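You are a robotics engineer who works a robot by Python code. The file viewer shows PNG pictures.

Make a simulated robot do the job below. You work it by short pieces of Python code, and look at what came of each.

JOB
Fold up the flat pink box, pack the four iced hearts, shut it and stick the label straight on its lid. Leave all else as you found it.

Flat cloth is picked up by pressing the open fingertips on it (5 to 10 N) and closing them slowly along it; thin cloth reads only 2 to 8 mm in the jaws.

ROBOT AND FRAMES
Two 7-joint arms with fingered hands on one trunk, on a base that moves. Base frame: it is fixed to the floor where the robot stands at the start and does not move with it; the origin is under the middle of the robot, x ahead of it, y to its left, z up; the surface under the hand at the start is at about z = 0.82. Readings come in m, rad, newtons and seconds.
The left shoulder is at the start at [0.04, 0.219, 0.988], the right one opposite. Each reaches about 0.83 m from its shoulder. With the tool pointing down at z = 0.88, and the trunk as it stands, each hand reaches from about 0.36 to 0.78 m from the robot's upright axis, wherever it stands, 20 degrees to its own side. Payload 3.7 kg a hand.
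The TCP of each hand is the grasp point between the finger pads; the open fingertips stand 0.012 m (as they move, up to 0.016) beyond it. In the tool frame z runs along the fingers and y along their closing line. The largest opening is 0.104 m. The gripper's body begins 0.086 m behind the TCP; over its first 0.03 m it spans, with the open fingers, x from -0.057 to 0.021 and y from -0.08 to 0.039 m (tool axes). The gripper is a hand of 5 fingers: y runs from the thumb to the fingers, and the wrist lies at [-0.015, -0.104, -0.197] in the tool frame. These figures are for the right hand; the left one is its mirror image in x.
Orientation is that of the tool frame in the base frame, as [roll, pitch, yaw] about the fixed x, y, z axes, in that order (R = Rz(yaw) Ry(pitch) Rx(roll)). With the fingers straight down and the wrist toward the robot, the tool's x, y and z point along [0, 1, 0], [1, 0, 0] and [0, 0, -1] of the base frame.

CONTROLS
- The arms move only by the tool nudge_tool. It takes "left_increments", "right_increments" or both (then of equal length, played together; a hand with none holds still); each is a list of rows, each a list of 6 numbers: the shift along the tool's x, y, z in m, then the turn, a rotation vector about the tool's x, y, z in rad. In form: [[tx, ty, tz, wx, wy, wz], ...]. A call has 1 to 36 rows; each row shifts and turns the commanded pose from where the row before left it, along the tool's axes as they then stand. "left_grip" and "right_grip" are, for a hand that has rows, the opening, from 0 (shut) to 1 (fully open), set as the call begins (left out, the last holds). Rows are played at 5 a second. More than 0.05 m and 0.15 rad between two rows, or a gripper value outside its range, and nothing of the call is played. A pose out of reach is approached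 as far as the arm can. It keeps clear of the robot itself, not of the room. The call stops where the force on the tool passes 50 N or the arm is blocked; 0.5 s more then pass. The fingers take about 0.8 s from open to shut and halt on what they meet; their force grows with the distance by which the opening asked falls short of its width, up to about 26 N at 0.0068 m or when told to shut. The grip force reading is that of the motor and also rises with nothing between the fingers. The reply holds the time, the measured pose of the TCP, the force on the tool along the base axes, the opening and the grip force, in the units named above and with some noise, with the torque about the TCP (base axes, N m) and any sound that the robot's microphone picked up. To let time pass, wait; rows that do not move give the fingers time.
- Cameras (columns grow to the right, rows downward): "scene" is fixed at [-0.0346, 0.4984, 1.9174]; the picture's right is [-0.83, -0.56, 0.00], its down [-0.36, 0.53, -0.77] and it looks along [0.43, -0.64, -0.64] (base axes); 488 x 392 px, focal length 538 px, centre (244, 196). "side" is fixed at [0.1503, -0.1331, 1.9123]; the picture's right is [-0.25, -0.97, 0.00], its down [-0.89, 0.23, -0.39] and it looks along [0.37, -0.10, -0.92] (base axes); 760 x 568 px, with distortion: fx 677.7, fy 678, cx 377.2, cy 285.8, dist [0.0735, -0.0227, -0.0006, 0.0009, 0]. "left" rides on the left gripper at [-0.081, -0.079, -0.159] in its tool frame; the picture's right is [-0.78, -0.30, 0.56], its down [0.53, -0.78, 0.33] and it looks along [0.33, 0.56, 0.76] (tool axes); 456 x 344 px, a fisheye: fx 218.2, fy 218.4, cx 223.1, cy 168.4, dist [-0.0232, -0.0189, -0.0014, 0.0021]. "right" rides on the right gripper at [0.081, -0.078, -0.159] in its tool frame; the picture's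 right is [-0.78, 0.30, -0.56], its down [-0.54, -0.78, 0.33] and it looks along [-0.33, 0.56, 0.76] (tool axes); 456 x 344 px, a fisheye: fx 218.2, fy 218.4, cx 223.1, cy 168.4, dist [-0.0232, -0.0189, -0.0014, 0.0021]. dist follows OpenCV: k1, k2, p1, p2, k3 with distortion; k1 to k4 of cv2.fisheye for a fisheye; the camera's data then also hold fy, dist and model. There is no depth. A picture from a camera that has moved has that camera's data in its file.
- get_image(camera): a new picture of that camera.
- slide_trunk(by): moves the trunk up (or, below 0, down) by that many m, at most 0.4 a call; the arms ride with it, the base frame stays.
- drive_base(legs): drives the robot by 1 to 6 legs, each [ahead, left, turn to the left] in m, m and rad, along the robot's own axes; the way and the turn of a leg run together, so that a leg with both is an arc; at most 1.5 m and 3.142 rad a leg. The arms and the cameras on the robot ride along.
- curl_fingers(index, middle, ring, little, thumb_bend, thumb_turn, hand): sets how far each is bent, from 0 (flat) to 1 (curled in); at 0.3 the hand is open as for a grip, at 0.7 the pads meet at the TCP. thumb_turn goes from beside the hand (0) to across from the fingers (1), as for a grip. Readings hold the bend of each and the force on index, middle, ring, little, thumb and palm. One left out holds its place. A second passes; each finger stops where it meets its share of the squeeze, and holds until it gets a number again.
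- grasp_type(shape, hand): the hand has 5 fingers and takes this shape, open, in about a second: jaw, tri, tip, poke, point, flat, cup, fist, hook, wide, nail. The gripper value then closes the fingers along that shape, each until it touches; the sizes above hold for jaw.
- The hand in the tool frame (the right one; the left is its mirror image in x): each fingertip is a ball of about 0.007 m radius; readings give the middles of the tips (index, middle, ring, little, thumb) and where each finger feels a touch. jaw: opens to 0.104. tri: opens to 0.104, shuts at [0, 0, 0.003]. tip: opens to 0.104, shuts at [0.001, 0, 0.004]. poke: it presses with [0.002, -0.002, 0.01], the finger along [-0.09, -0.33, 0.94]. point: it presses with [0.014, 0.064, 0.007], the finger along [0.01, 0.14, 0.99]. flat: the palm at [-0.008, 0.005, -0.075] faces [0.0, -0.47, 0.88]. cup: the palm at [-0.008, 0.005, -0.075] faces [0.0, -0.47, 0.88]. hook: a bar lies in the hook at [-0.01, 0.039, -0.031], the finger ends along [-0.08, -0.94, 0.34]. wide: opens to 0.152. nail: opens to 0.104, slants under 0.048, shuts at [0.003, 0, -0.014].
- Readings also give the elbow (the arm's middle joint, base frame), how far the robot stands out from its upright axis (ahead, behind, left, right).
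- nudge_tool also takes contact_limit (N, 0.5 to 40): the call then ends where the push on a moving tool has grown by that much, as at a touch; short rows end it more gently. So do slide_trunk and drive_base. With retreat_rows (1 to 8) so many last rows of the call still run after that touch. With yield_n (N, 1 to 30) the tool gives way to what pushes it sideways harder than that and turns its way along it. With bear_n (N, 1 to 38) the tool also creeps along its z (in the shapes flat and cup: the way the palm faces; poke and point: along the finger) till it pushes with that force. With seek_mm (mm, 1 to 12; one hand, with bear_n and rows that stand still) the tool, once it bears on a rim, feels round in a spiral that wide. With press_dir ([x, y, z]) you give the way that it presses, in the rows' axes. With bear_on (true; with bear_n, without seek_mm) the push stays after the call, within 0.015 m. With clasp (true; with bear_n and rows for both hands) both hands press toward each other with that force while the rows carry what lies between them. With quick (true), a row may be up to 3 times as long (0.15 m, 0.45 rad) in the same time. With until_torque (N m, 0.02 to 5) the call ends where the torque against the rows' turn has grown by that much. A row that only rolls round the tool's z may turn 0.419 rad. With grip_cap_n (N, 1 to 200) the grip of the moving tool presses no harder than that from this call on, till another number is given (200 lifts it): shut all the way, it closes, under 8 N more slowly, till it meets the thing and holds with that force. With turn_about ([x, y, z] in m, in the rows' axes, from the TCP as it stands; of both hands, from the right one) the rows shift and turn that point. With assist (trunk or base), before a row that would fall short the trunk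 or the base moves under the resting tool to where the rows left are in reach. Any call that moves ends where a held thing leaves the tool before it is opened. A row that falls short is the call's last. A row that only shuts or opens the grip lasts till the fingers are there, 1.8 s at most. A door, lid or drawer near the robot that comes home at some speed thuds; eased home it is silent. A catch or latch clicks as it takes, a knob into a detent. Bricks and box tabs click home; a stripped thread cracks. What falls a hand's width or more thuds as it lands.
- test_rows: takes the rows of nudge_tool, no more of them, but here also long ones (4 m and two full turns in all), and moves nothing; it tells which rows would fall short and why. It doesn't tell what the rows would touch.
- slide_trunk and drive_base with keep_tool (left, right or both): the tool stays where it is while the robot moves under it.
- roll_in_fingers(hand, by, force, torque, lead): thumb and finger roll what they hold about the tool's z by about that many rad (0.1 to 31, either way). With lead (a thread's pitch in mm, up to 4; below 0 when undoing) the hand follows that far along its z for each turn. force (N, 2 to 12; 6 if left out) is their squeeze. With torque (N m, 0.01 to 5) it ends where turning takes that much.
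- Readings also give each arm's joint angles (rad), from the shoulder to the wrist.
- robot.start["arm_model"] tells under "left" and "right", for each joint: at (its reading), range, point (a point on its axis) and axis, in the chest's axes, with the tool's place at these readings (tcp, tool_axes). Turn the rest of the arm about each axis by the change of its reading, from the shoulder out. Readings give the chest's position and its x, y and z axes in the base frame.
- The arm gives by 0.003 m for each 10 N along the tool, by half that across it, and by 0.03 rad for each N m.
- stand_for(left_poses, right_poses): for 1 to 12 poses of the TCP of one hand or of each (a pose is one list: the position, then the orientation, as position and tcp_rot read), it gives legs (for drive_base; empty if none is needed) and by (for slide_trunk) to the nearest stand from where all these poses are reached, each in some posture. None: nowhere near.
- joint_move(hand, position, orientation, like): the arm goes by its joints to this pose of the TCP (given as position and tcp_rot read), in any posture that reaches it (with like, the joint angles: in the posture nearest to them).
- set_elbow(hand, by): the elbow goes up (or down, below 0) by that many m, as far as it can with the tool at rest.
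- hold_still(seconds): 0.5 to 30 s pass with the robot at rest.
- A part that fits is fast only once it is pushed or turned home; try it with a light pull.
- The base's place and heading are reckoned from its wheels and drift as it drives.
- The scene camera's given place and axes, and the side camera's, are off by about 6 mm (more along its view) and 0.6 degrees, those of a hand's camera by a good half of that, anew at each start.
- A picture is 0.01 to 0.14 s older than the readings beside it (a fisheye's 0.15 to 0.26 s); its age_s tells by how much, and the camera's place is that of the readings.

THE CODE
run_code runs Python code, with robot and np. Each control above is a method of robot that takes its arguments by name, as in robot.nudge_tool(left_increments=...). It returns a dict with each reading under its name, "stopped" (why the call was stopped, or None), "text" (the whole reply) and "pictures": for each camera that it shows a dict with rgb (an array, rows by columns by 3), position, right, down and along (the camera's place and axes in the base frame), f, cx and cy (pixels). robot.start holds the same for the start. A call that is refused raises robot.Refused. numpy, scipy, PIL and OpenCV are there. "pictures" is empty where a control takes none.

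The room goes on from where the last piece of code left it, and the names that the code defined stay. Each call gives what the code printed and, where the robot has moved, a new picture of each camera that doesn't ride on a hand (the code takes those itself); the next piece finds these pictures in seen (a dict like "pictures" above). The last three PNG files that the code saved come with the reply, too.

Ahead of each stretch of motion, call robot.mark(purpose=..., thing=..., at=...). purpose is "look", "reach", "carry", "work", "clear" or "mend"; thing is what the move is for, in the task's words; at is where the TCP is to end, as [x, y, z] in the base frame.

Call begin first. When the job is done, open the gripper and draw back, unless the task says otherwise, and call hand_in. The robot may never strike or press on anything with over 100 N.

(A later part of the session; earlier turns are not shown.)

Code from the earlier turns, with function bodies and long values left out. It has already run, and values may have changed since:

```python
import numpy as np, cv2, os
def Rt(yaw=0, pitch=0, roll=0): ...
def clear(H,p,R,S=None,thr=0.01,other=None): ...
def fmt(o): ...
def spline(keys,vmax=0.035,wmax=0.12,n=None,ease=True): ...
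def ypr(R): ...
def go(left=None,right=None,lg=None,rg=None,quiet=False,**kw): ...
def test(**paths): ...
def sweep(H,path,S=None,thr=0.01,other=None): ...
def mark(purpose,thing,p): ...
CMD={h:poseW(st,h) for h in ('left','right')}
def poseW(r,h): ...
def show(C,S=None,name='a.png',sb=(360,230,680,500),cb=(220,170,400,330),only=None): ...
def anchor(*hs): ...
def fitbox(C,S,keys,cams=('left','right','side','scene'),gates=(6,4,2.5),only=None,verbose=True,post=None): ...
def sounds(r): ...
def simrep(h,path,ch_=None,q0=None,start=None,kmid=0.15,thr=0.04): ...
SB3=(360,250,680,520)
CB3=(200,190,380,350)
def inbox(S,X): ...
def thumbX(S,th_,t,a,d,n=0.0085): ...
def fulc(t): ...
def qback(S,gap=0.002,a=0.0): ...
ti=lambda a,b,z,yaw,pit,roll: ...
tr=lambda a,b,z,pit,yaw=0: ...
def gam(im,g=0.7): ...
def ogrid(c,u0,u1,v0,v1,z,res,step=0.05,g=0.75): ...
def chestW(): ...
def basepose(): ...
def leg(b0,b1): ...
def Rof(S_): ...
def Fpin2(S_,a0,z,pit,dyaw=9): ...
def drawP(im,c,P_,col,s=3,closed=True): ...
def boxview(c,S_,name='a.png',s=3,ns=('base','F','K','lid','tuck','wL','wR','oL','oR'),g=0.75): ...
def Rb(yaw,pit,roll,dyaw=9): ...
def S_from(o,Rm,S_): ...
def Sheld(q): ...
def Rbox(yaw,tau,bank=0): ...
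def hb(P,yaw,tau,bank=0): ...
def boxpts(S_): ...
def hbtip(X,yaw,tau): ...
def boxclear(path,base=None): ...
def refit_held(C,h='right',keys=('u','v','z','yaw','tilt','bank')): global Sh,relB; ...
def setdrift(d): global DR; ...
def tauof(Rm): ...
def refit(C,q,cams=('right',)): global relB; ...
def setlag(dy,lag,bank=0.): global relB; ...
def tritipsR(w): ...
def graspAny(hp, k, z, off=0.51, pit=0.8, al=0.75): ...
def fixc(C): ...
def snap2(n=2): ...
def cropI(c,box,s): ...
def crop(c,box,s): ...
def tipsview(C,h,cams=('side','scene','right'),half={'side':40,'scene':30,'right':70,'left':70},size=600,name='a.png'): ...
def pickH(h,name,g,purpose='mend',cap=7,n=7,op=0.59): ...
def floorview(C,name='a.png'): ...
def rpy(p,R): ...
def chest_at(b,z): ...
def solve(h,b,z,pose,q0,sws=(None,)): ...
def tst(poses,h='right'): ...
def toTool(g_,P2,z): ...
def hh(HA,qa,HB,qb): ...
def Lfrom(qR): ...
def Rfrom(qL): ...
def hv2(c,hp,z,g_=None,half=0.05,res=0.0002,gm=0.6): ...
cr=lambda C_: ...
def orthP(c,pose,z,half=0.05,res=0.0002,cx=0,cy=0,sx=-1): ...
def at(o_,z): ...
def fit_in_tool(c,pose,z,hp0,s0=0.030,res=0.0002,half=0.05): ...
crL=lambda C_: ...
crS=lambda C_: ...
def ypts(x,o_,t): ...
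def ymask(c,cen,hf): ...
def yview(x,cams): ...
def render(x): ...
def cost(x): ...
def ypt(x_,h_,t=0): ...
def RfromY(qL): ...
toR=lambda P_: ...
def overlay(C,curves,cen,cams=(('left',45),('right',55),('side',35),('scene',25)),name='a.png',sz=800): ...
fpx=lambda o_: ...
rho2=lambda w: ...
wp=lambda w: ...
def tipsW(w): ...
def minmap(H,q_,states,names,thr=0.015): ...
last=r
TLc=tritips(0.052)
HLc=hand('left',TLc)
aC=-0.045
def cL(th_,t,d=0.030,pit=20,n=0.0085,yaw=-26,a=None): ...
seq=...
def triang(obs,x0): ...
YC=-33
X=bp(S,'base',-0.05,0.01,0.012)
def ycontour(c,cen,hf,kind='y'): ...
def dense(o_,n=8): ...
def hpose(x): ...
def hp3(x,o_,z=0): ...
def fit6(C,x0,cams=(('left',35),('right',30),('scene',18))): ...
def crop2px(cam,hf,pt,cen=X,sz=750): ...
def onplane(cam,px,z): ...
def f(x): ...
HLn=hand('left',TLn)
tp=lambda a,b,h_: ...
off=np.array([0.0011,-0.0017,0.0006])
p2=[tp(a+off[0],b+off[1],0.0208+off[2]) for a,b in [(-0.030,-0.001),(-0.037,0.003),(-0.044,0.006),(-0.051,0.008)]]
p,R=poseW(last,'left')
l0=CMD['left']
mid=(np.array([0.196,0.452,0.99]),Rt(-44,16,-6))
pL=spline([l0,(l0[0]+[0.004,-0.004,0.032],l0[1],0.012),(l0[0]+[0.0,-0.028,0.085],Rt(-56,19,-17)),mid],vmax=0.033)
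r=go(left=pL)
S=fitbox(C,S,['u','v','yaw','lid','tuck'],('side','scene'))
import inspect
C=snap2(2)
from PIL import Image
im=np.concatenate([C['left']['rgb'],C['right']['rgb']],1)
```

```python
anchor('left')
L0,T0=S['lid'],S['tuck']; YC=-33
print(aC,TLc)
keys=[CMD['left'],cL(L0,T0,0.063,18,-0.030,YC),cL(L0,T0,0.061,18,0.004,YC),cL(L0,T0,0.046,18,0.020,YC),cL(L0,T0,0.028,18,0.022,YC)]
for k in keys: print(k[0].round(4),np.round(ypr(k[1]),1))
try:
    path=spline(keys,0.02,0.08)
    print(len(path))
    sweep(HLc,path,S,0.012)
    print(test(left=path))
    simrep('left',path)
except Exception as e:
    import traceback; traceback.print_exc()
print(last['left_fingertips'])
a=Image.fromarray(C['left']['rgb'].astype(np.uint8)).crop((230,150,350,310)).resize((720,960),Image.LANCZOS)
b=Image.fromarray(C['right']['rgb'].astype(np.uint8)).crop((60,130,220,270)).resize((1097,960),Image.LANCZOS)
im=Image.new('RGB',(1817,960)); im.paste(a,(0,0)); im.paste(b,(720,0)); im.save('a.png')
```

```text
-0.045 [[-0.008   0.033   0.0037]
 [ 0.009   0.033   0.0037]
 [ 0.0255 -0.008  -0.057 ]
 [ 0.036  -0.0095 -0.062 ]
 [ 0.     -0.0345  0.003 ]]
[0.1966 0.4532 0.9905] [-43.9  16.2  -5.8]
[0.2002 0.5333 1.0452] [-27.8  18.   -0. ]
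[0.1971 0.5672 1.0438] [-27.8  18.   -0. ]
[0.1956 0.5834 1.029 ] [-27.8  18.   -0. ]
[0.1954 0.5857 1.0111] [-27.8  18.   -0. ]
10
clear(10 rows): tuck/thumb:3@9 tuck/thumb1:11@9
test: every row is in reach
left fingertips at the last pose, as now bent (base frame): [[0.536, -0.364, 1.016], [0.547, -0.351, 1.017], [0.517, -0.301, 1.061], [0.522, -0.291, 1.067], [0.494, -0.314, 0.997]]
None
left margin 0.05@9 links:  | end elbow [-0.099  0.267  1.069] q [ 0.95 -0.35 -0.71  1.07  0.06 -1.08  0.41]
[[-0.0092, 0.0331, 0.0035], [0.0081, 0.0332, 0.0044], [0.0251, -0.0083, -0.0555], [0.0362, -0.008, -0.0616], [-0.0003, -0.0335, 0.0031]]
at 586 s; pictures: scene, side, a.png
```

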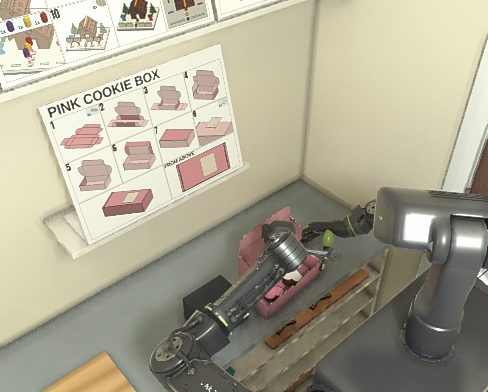

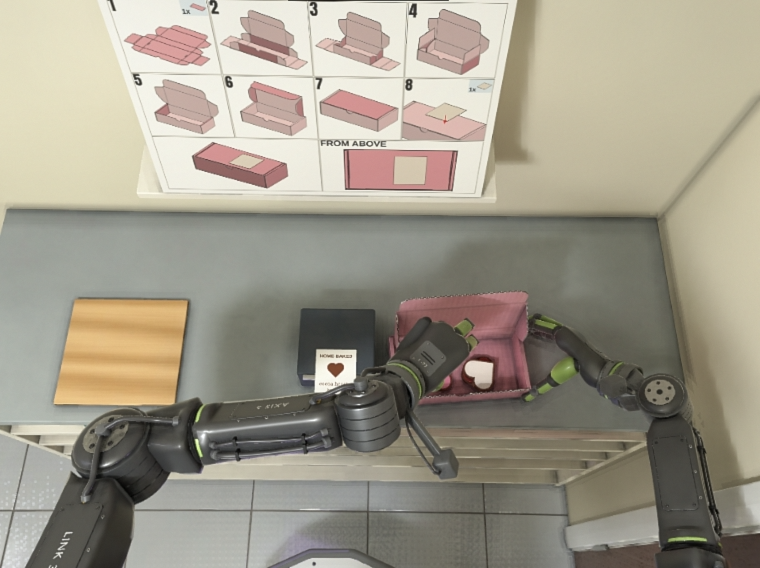

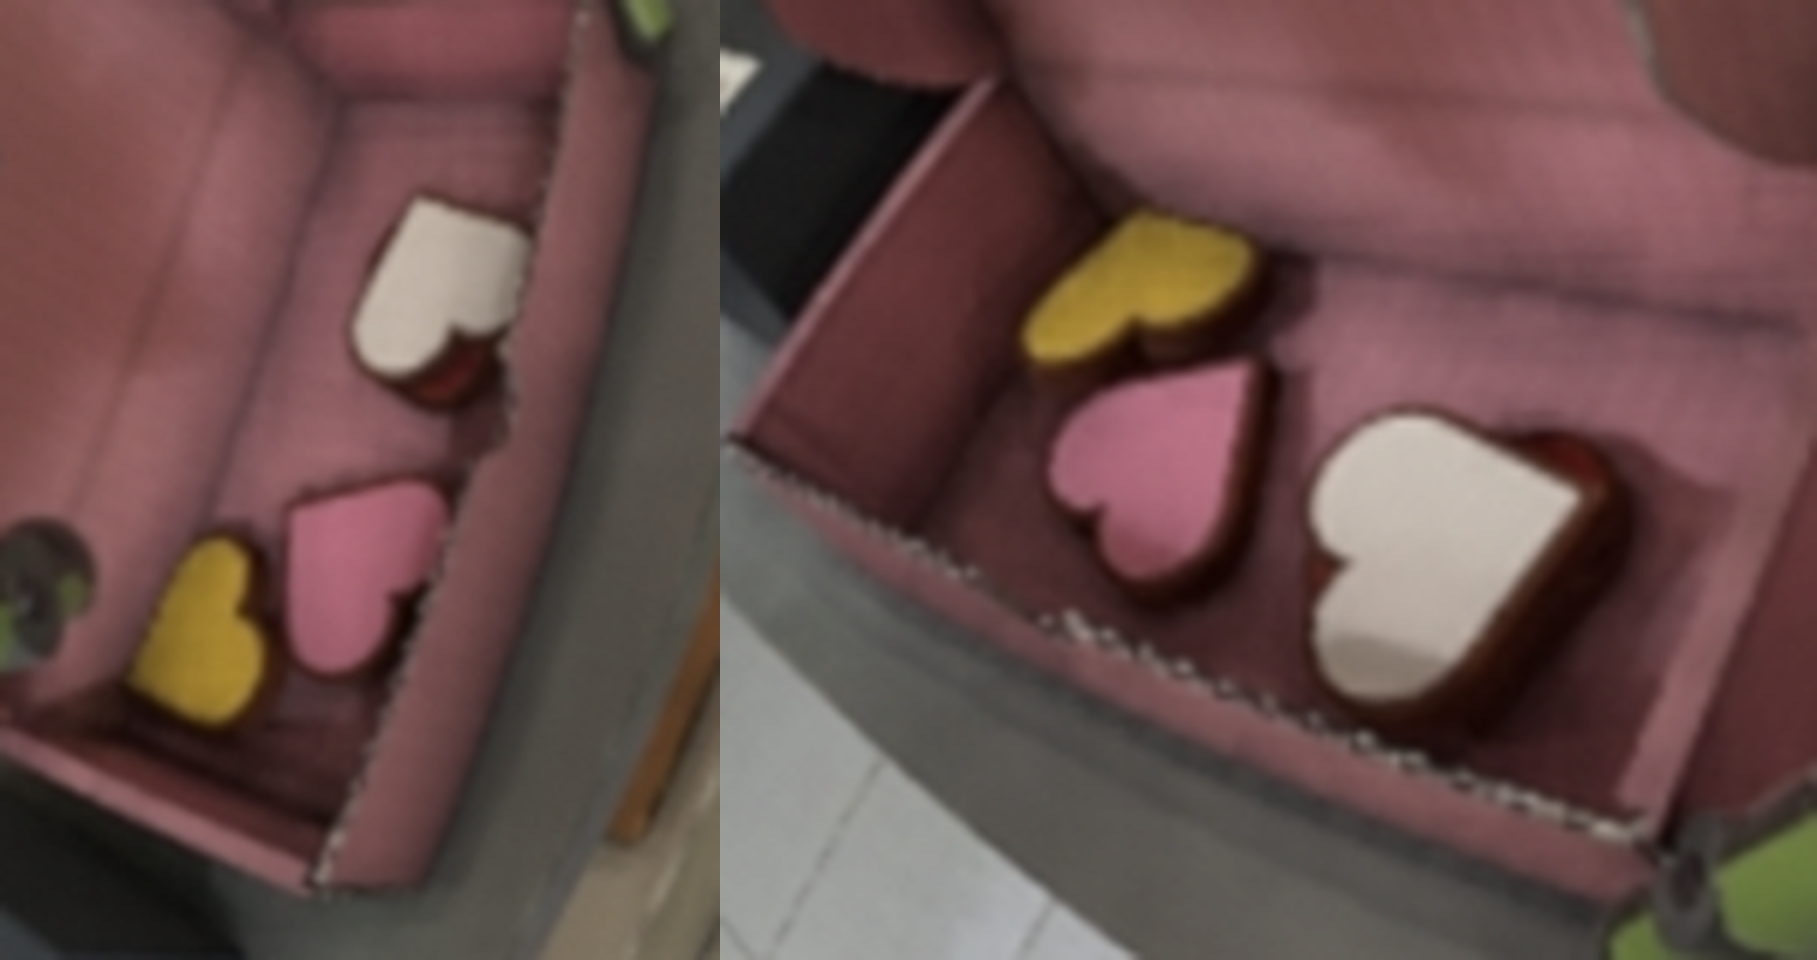

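```python
mark('reach','lid of the pink box',keys[-1][0])
r=go(left=path)
C=snap2(2)
show(C,S,'a.png',SB3,CB3)
print(last['right_finger forces'],last['right_gripper_width'])
```

```text
t=588.7 stopped=None
  left p [0.1966 0.5853 1.0104] ypr [-28.3  17.7  -0. ] dcmd [ 1.2 -0.4 -0.7] F [-0.1 -0.   0.5] w 0.0512 ff [0.0, 0.0, 0.0, 0.0, 0.1, 0.0] elb [-0.165  0.326  1.173] m0.29 sw81
  right p [0.3333 0.4898 0.8518] ypr [  7.3   2.8 -48.2] dcmd [ 0.2 -0.3  0.1] F [ 1.1 -0.1  0.4] w 0.1018 ff [1.6, 3.6, 0.1, 0.1, 5.2, 0.0] elb [0.451 0.117 1.037] m0.86 sw66
  > right_touch: [[0.0081, 0.0539, -0.0156], [-0.0093, 0.0543, 0.0054], -, -, [0.0013, -0.0496, -0.0033]] | left joints allow a turn about the tool's z of: [0.524, -0.698] | stops so far: 1
[1.6, 3.6, 0.1, 0.1, 5.2, 0.0] 0.1018
at 589 s; pictures: scene, side, a.png
```

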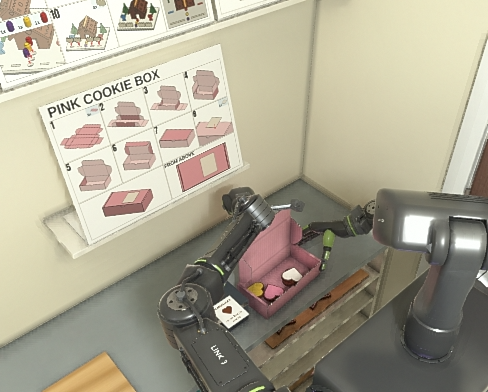

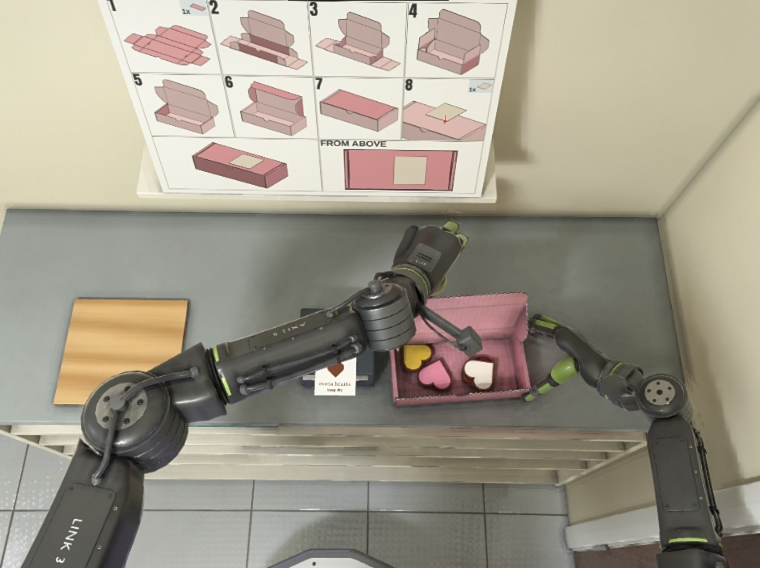

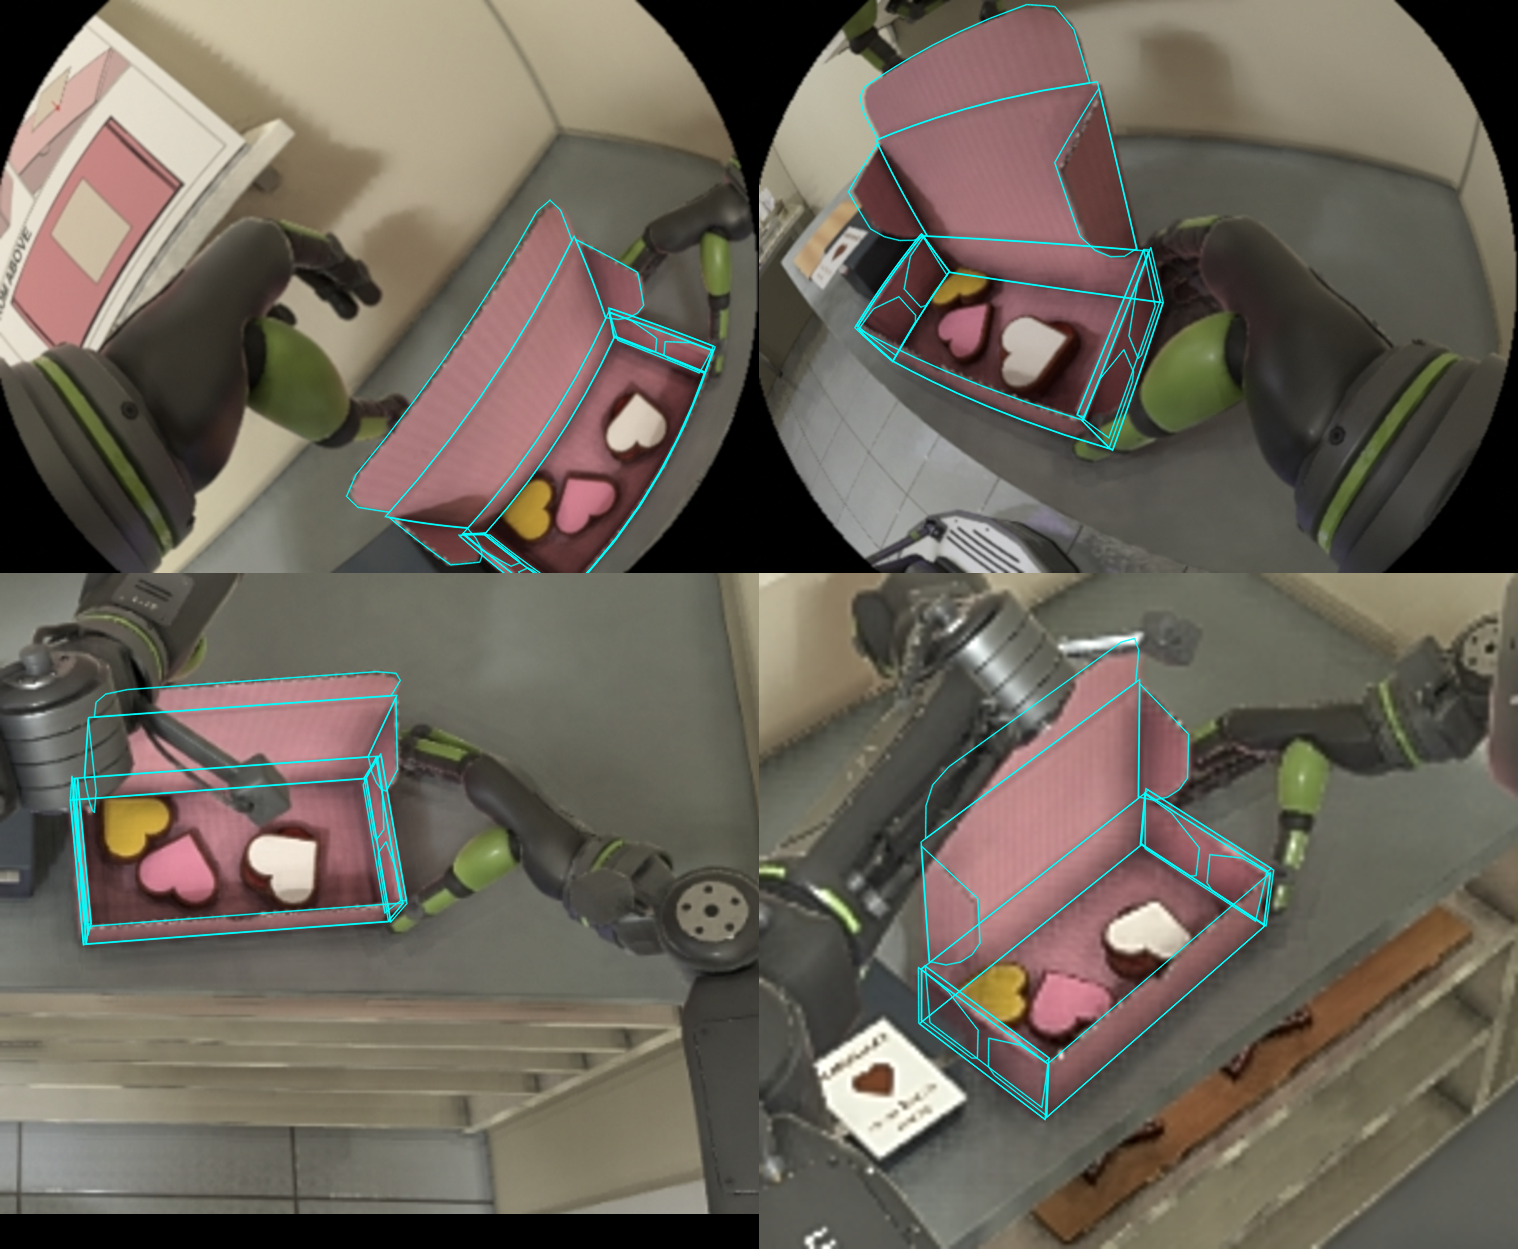

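```python
def cs(x,yaw=None): return cL(x[0],x[1],x[2],x[3],x[4],YC if yaw is None else yaw)
seq1=[(2,8,0.029,18,0.013),(10,10,0.029,18,0.0095),(20,12,0.03,18,0.0085),(35,14,0.03,19,0.0085)]
keys=[CMD['left']]+[cs(x) for x in seq1]
for k in keys: print(k[0].round(4),np.round(ypr(k[1]),1))
path=spline(keys,0.010,0.08); print(len(path))
print(test(left=path))
for x in seq1:
    Sx=dict(S,lid=x[0],tuck=x[1]); q=cs(x)
    print(x,fmt(clear(HLc,q[0],q[1],Sx,0.012)))
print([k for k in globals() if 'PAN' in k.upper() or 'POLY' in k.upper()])
```

```text
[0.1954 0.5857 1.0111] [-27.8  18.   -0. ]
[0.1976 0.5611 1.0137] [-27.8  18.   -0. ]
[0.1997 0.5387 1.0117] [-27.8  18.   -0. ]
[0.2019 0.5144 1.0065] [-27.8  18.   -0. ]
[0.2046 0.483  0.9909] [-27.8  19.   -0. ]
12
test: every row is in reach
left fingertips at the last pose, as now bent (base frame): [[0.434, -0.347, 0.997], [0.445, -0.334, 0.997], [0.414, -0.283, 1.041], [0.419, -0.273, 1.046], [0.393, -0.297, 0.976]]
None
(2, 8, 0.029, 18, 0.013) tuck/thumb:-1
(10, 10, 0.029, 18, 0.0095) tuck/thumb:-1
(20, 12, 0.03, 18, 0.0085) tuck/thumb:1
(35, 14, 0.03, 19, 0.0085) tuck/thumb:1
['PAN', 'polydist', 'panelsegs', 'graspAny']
at 589 s; pictures: scene, side
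```

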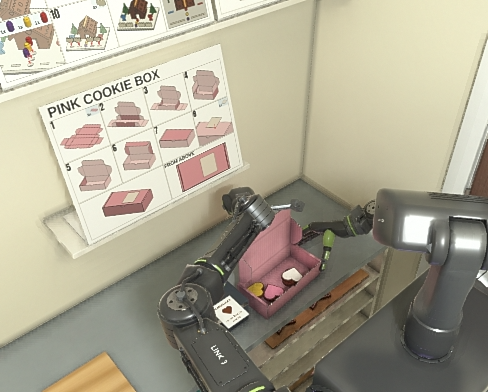

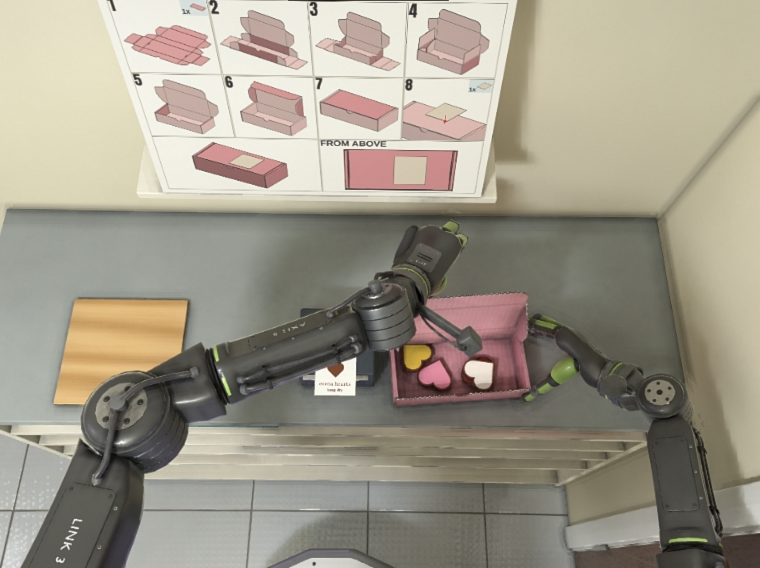

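```python
keys=[CMD['left']]+[cs(x) for x in seq1[:3]]
path=spline(keys,0.009,0.08); print(len(path))
mark('work','shut the pink box',keys[-1][0])
r=go(left=path)
C=snap2(2)
S2=dict(S,lid=20,tuck=12)
show(C,S2,'a.png',SB3,CB3)
print(last['right_finger forces'],last['right_gripper_width'])
```

```text
10
t=591.2 stopped=stopped in row 10 (right hand): the held thing left the tool; the commanded pose is now the measured one
  left p [0.2007 0.5179 1.0074] ypr [-28.2  17.6   0.1] dcmd [-1.2  3.6  0.9] F [-1.2 -0.3  0.4] w 0.0518 ff [0.1, 0.1, 0.0, 0.1, 0.2, 0.0] elb [-0.181  0.326  1.161] m0.34 sw80
  right p [0.333  0.4899 0.8514] ypr [  7.3   2.7 -48.2] dcmd [-0.2 -0.1 -0.3] F [-0.6 -0.7 -0.2] w 0.0881 ff [0.0, 0.0, 0.0, 0.0, 0.2, 0.0] elb [0.454 0.118 1.04 ] m0.86 sw66
  > left joints allow a turn about the tool's z of: [0.698, -0.873] | stops so far: 1 | stopped in row 10 (right hand): the held thing left the tool; the commanded pose is now the measured one
[0.0, 0.0, 0.0, 0.0, 0.2, 0.0] 0.0881
at 593 s; pictures: scene, side, a.png
```

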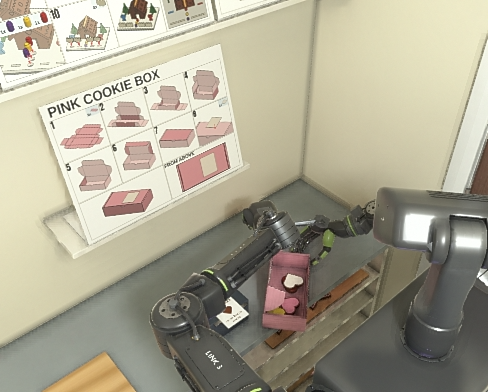

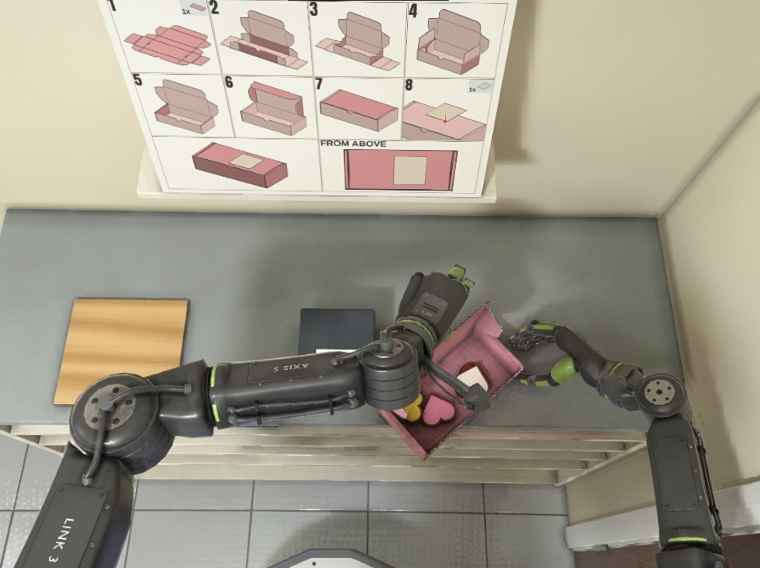

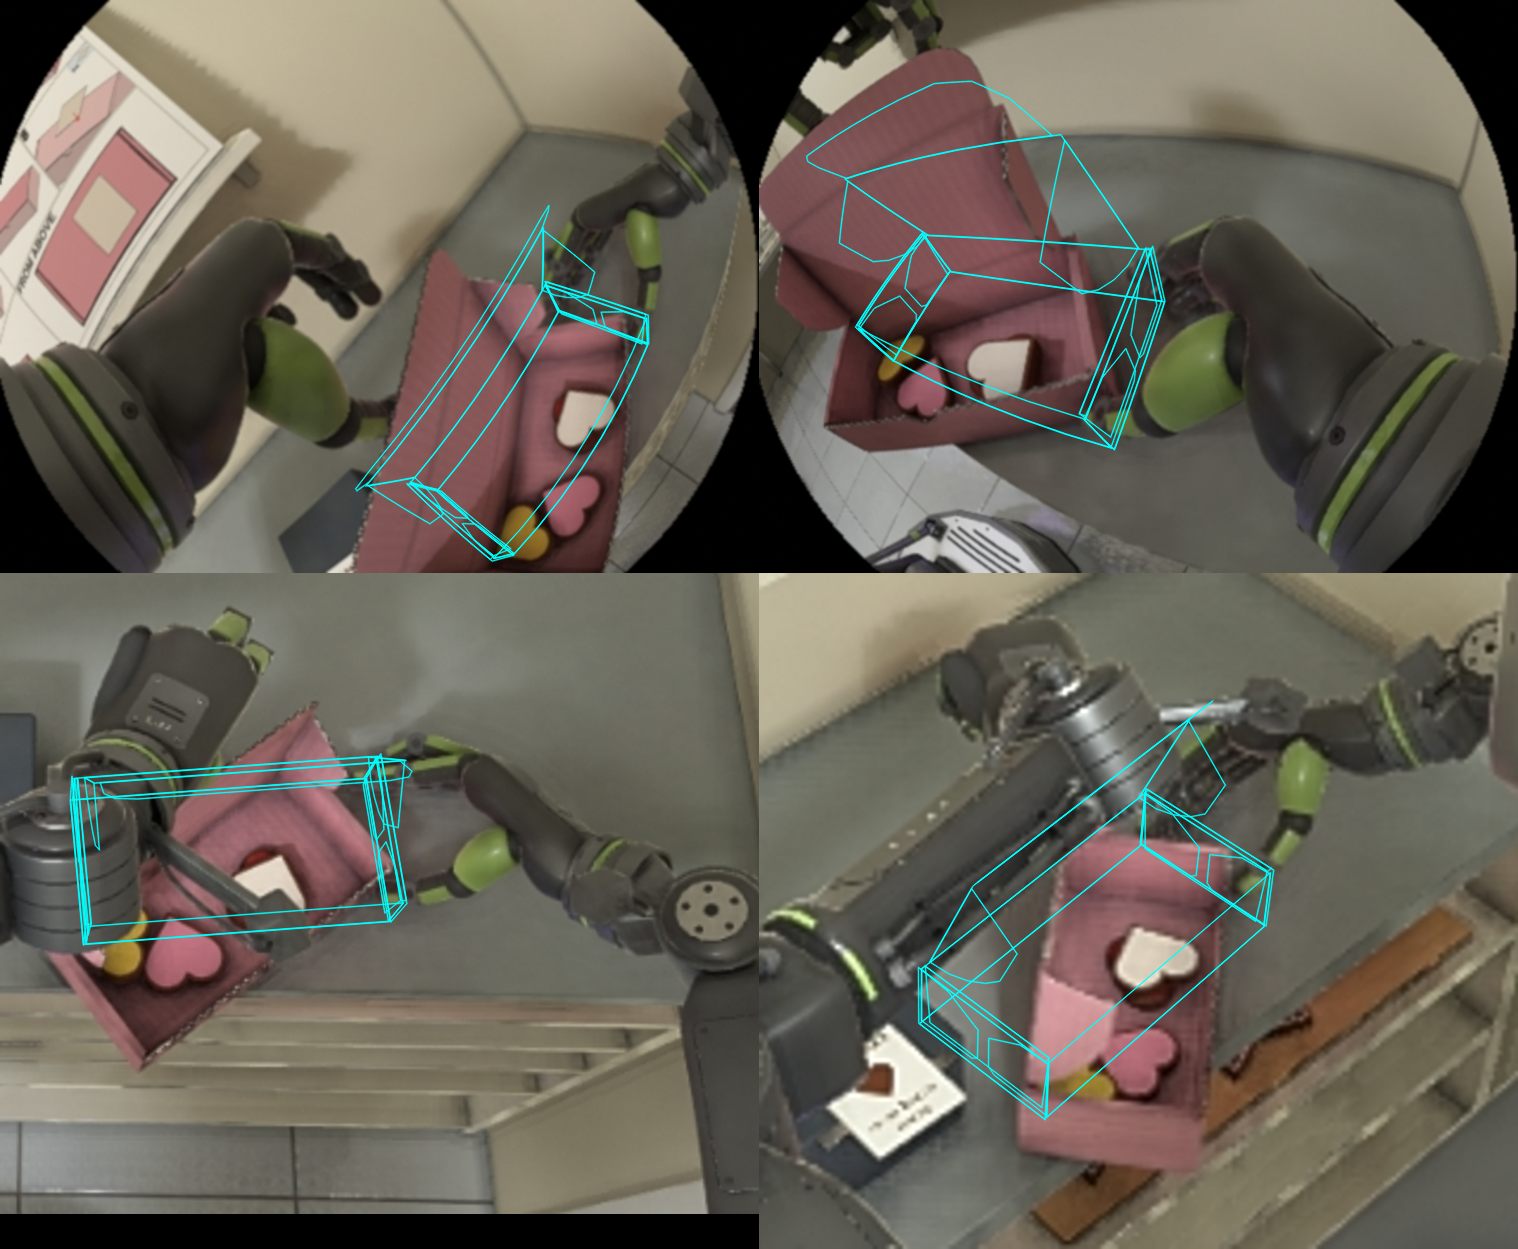

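```python
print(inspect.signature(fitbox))
S_before=dict(S)
S2=dict(S,u=0.222,v=0.437,yaw=40,lid=-2,tuck=6)
try:
    o=fitbox(C,S2,['u','v','yaw','lid','tuck'],('side','scene'))
    print(o)
except Exception as e:
    import traceback; traceback.print_exc()
show(C,S2,'a.png',SB3,CB3)
```

```text
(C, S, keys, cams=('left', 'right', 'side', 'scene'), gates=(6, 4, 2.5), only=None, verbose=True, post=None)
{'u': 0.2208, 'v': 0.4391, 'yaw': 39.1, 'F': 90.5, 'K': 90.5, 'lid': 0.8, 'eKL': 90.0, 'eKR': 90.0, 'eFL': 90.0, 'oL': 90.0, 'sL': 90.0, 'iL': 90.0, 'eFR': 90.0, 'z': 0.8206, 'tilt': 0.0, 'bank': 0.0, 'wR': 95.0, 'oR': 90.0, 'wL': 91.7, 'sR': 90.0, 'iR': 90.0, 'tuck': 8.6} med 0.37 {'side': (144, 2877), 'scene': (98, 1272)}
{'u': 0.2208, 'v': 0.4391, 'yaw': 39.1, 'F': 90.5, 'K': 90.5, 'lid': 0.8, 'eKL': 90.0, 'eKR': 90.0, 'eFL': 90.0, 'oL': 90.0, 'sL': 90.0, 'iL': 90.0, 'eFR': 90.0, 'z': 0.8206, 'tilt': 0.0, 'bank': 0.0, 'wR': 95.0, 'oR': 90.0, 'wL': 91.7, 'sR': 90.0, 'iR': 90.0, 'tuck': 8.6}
at 593 s; pictures: a.png
```

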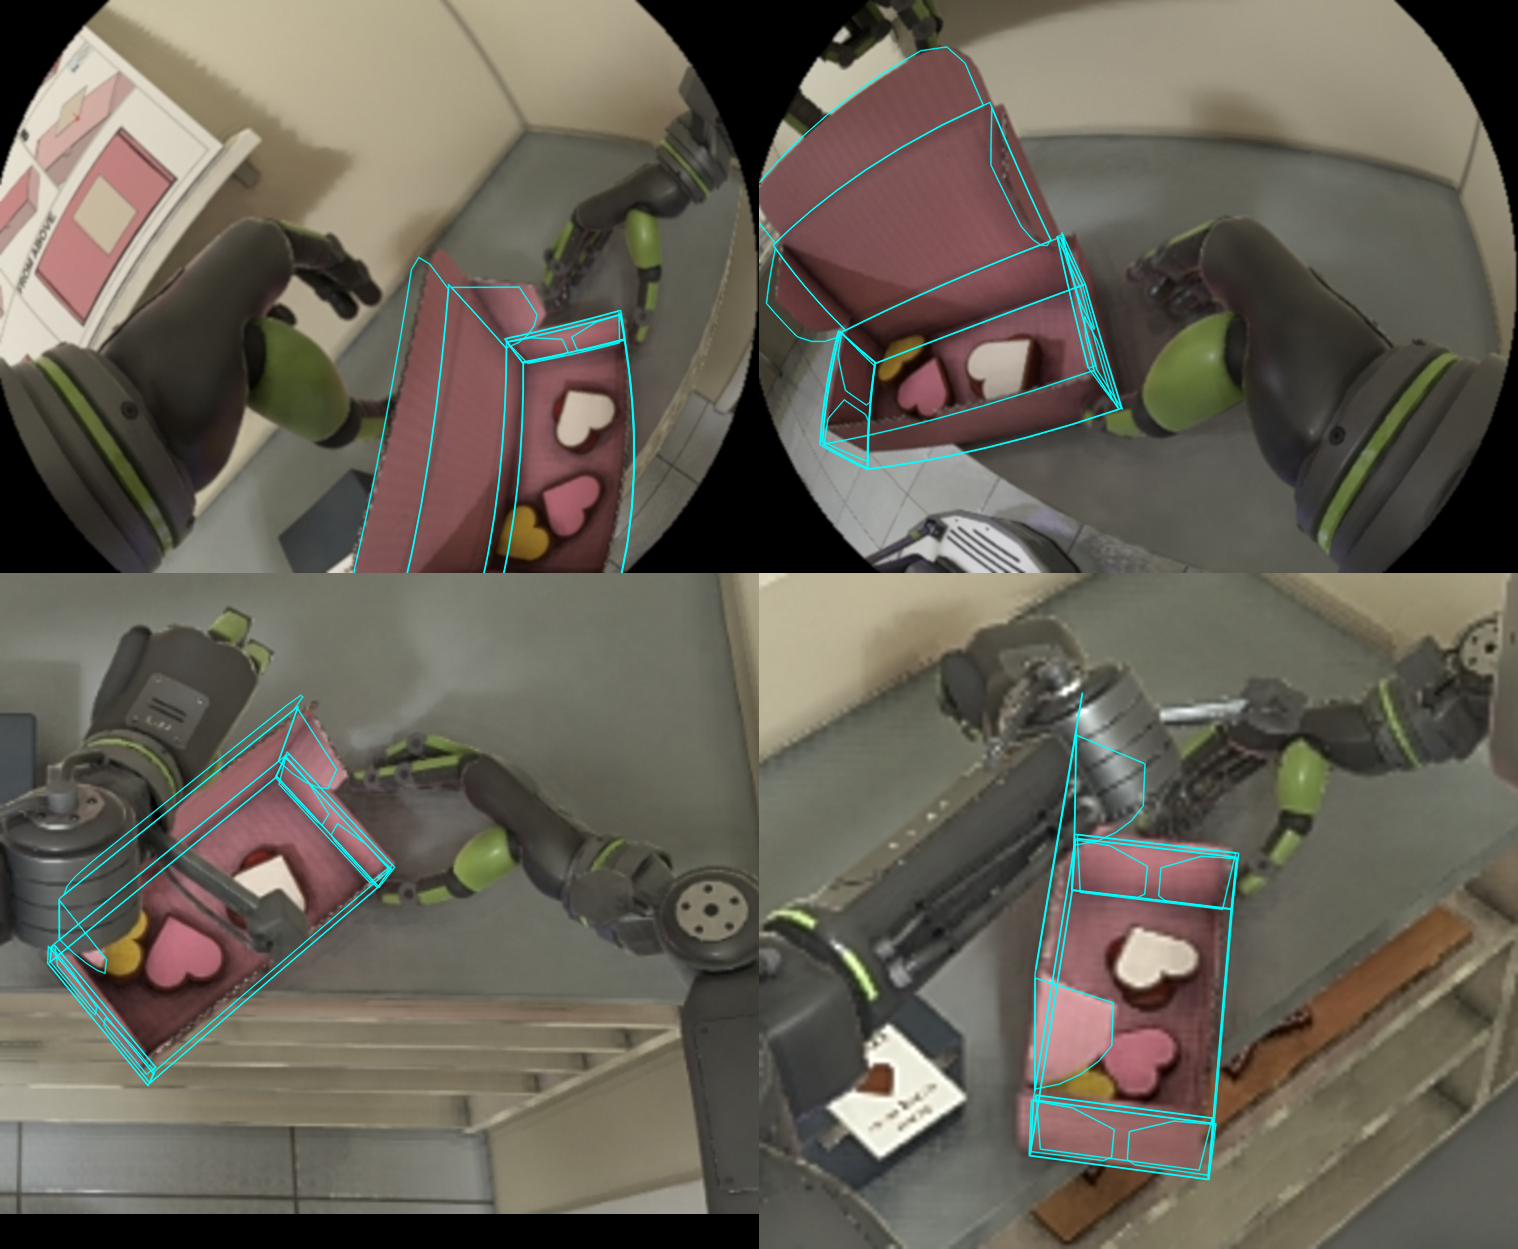

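```python
C=snap2(3)
S2=dict(o)
for ks in (['u','v','yaw','lid','tuck'],['u','v','yaw','lid','tuck','tilt','bank','z']):
    S3=fitbox(C,S2,ks,gates=(9,6,4,2.5))
    S2=S3
show(C,S3,'a.png',(330,240,650,510),CB3)
im=np.concatenate([C['left']['rgb'],C['right']['rgb']],1)
Image.fromarray(im.astype(np.uint8)).resize((1824,688),Image.LANCZOS).save('b.png')
Image.fromarray(C['side']['rgb'].astype(np.uint8)).crop((340,250,640,490)).resize((1500,1200),Image.LANCZOS).save('c.png')
print(last['text'])
```

```text
{'u': 0.2211, 'v': 0.449, 'yaw': 45.5, 'F': 90.5, 'K': 90.5, 'lid': 0.7, 'eKL': 90.0, 'eKR': 90.0, 'eFL': 90.0, 'oL': 90.0, 'sL': 90.0, 'iL': 90.0, 'eFR': 90.0, 'z': 0.8206, 'tilt': 0.0, 'bank': 0.0, 'wR': 95.0, 'oR': 90.0, 'wL': 91.7, 'sR': 90.0, 'iR': 90.0, 'tuck': 13.8} med 0.52 {'left': (197, 944), 'right': (408, 532), 'side': (158, 2870), 'scene': (79, 1263)}
{'u': 0.2208, 'v': 0.4506, 'yaw': 47.0, 'F': 90.5, 'K': 90.5, 'lid': 3.4, 'eKL': 90.0, 'eKR': 90.0, 'eFL': 90.0, 'oL': 90.0, 'sL': 90.0, 'iL': 90.0, 'eFR': 90.0, 'z': 0.8186, 'tilt': 0.7, 'bank': 0.1, 'wR': 95.0, 'oR': 90.0, 'wL': 91.7, 'sR': 90.0, 'iR': 90.0, 'tuck': 1.8} med 0.3 {'left': (223, 944), 'right': (469, 532), 'side': (141, 2870), 'scene': (81, 1263)}
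time_s: 591.2
left_position: [0.4526, -0.3236, 1.0074]
left_tcp_rot: [2.834, 0.001, 0.829]
left_contact_force: [0.0, 1.2, 0.4]
left_moment: [-0.01, 0.02, -0.01]
left_gripper_width: 0.0518
left_grasp_force: 0.0
left_shape: tri
left_bend: [0.5, 0.5, 0.95, 0.96, 0.5, 1.0]
left_finger forces: [0.1, 0.1, 0.0, 0.1, 0.2, 0.0]
left_fingertips: [[-0.0092, 0.0331, 0.0035], [0.0081, 0.0332, 0.0044], [0.0251, -0.0083, -0.0555], [0.0362, -0.008, -0.0616], [-0.0003, -0.0335, 0.0031]]
left_joint angles: [1.363, -0.065, -1.524, 1.388, 0.503, -1.098, 1.173]
left_elbow: [0.3612, 0.0912, 1.1608]
right_position: [0.3927, -0.4448, 0.8514]
right_tcp_rot: [3.095, -0.842, 1.447]
right_contact_force: [-0.5, 0.8, -0.2]
right_moment: [-0.01, 0.01, 0.01]
right_gripper_width: 0.0881
right_grasp_force: 6.6
right_shape: wide
right_bend: [0.34, 0.38, 0.38, 0.4, 0.37, 0.99]
right_finger forces: [0.0, 0.0, 0.0, 0.0, 0.2, 0.0]
right_fingertips: [[0.0065, 0.0529, 0.0044], [-0.0109, 0.0481, 0.0039], [-0.0268, 0.0489, 0.0004], [-0.0425, 0.0477, -0.014], [-0.0002, -0.0412, 0.0052]]
right_joint angles: [0.401, 0.867, -0.428, 1.127, 2.004, -0.942, -0.374]
right_elbow: [-0.0026, -0.4694, 1.0397]
left joints allow a turn about the tool's z of: [0.698, -0.873]
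trunk travel left (down, up): [-0.464, 0.007]
robot x, y, heading: [-0.0199, 0.0067, -0.263]
stands out: [0.599, 0.294, 0.273, 0.561]
chest position: [-0.0173, 0.0042, 1.2266]
chest axes: [[0.9662, -0.2578, -0.0027], [0.2578, 0.9662, 0.0024], [0.002, -0.0031, 1.0]]
stops so far: 1
stopped in row 10 (right hand): the held thing left the tool; the commanded pose is now the measured one
at 595 s; pictures: a.png, b.png, c.png
```

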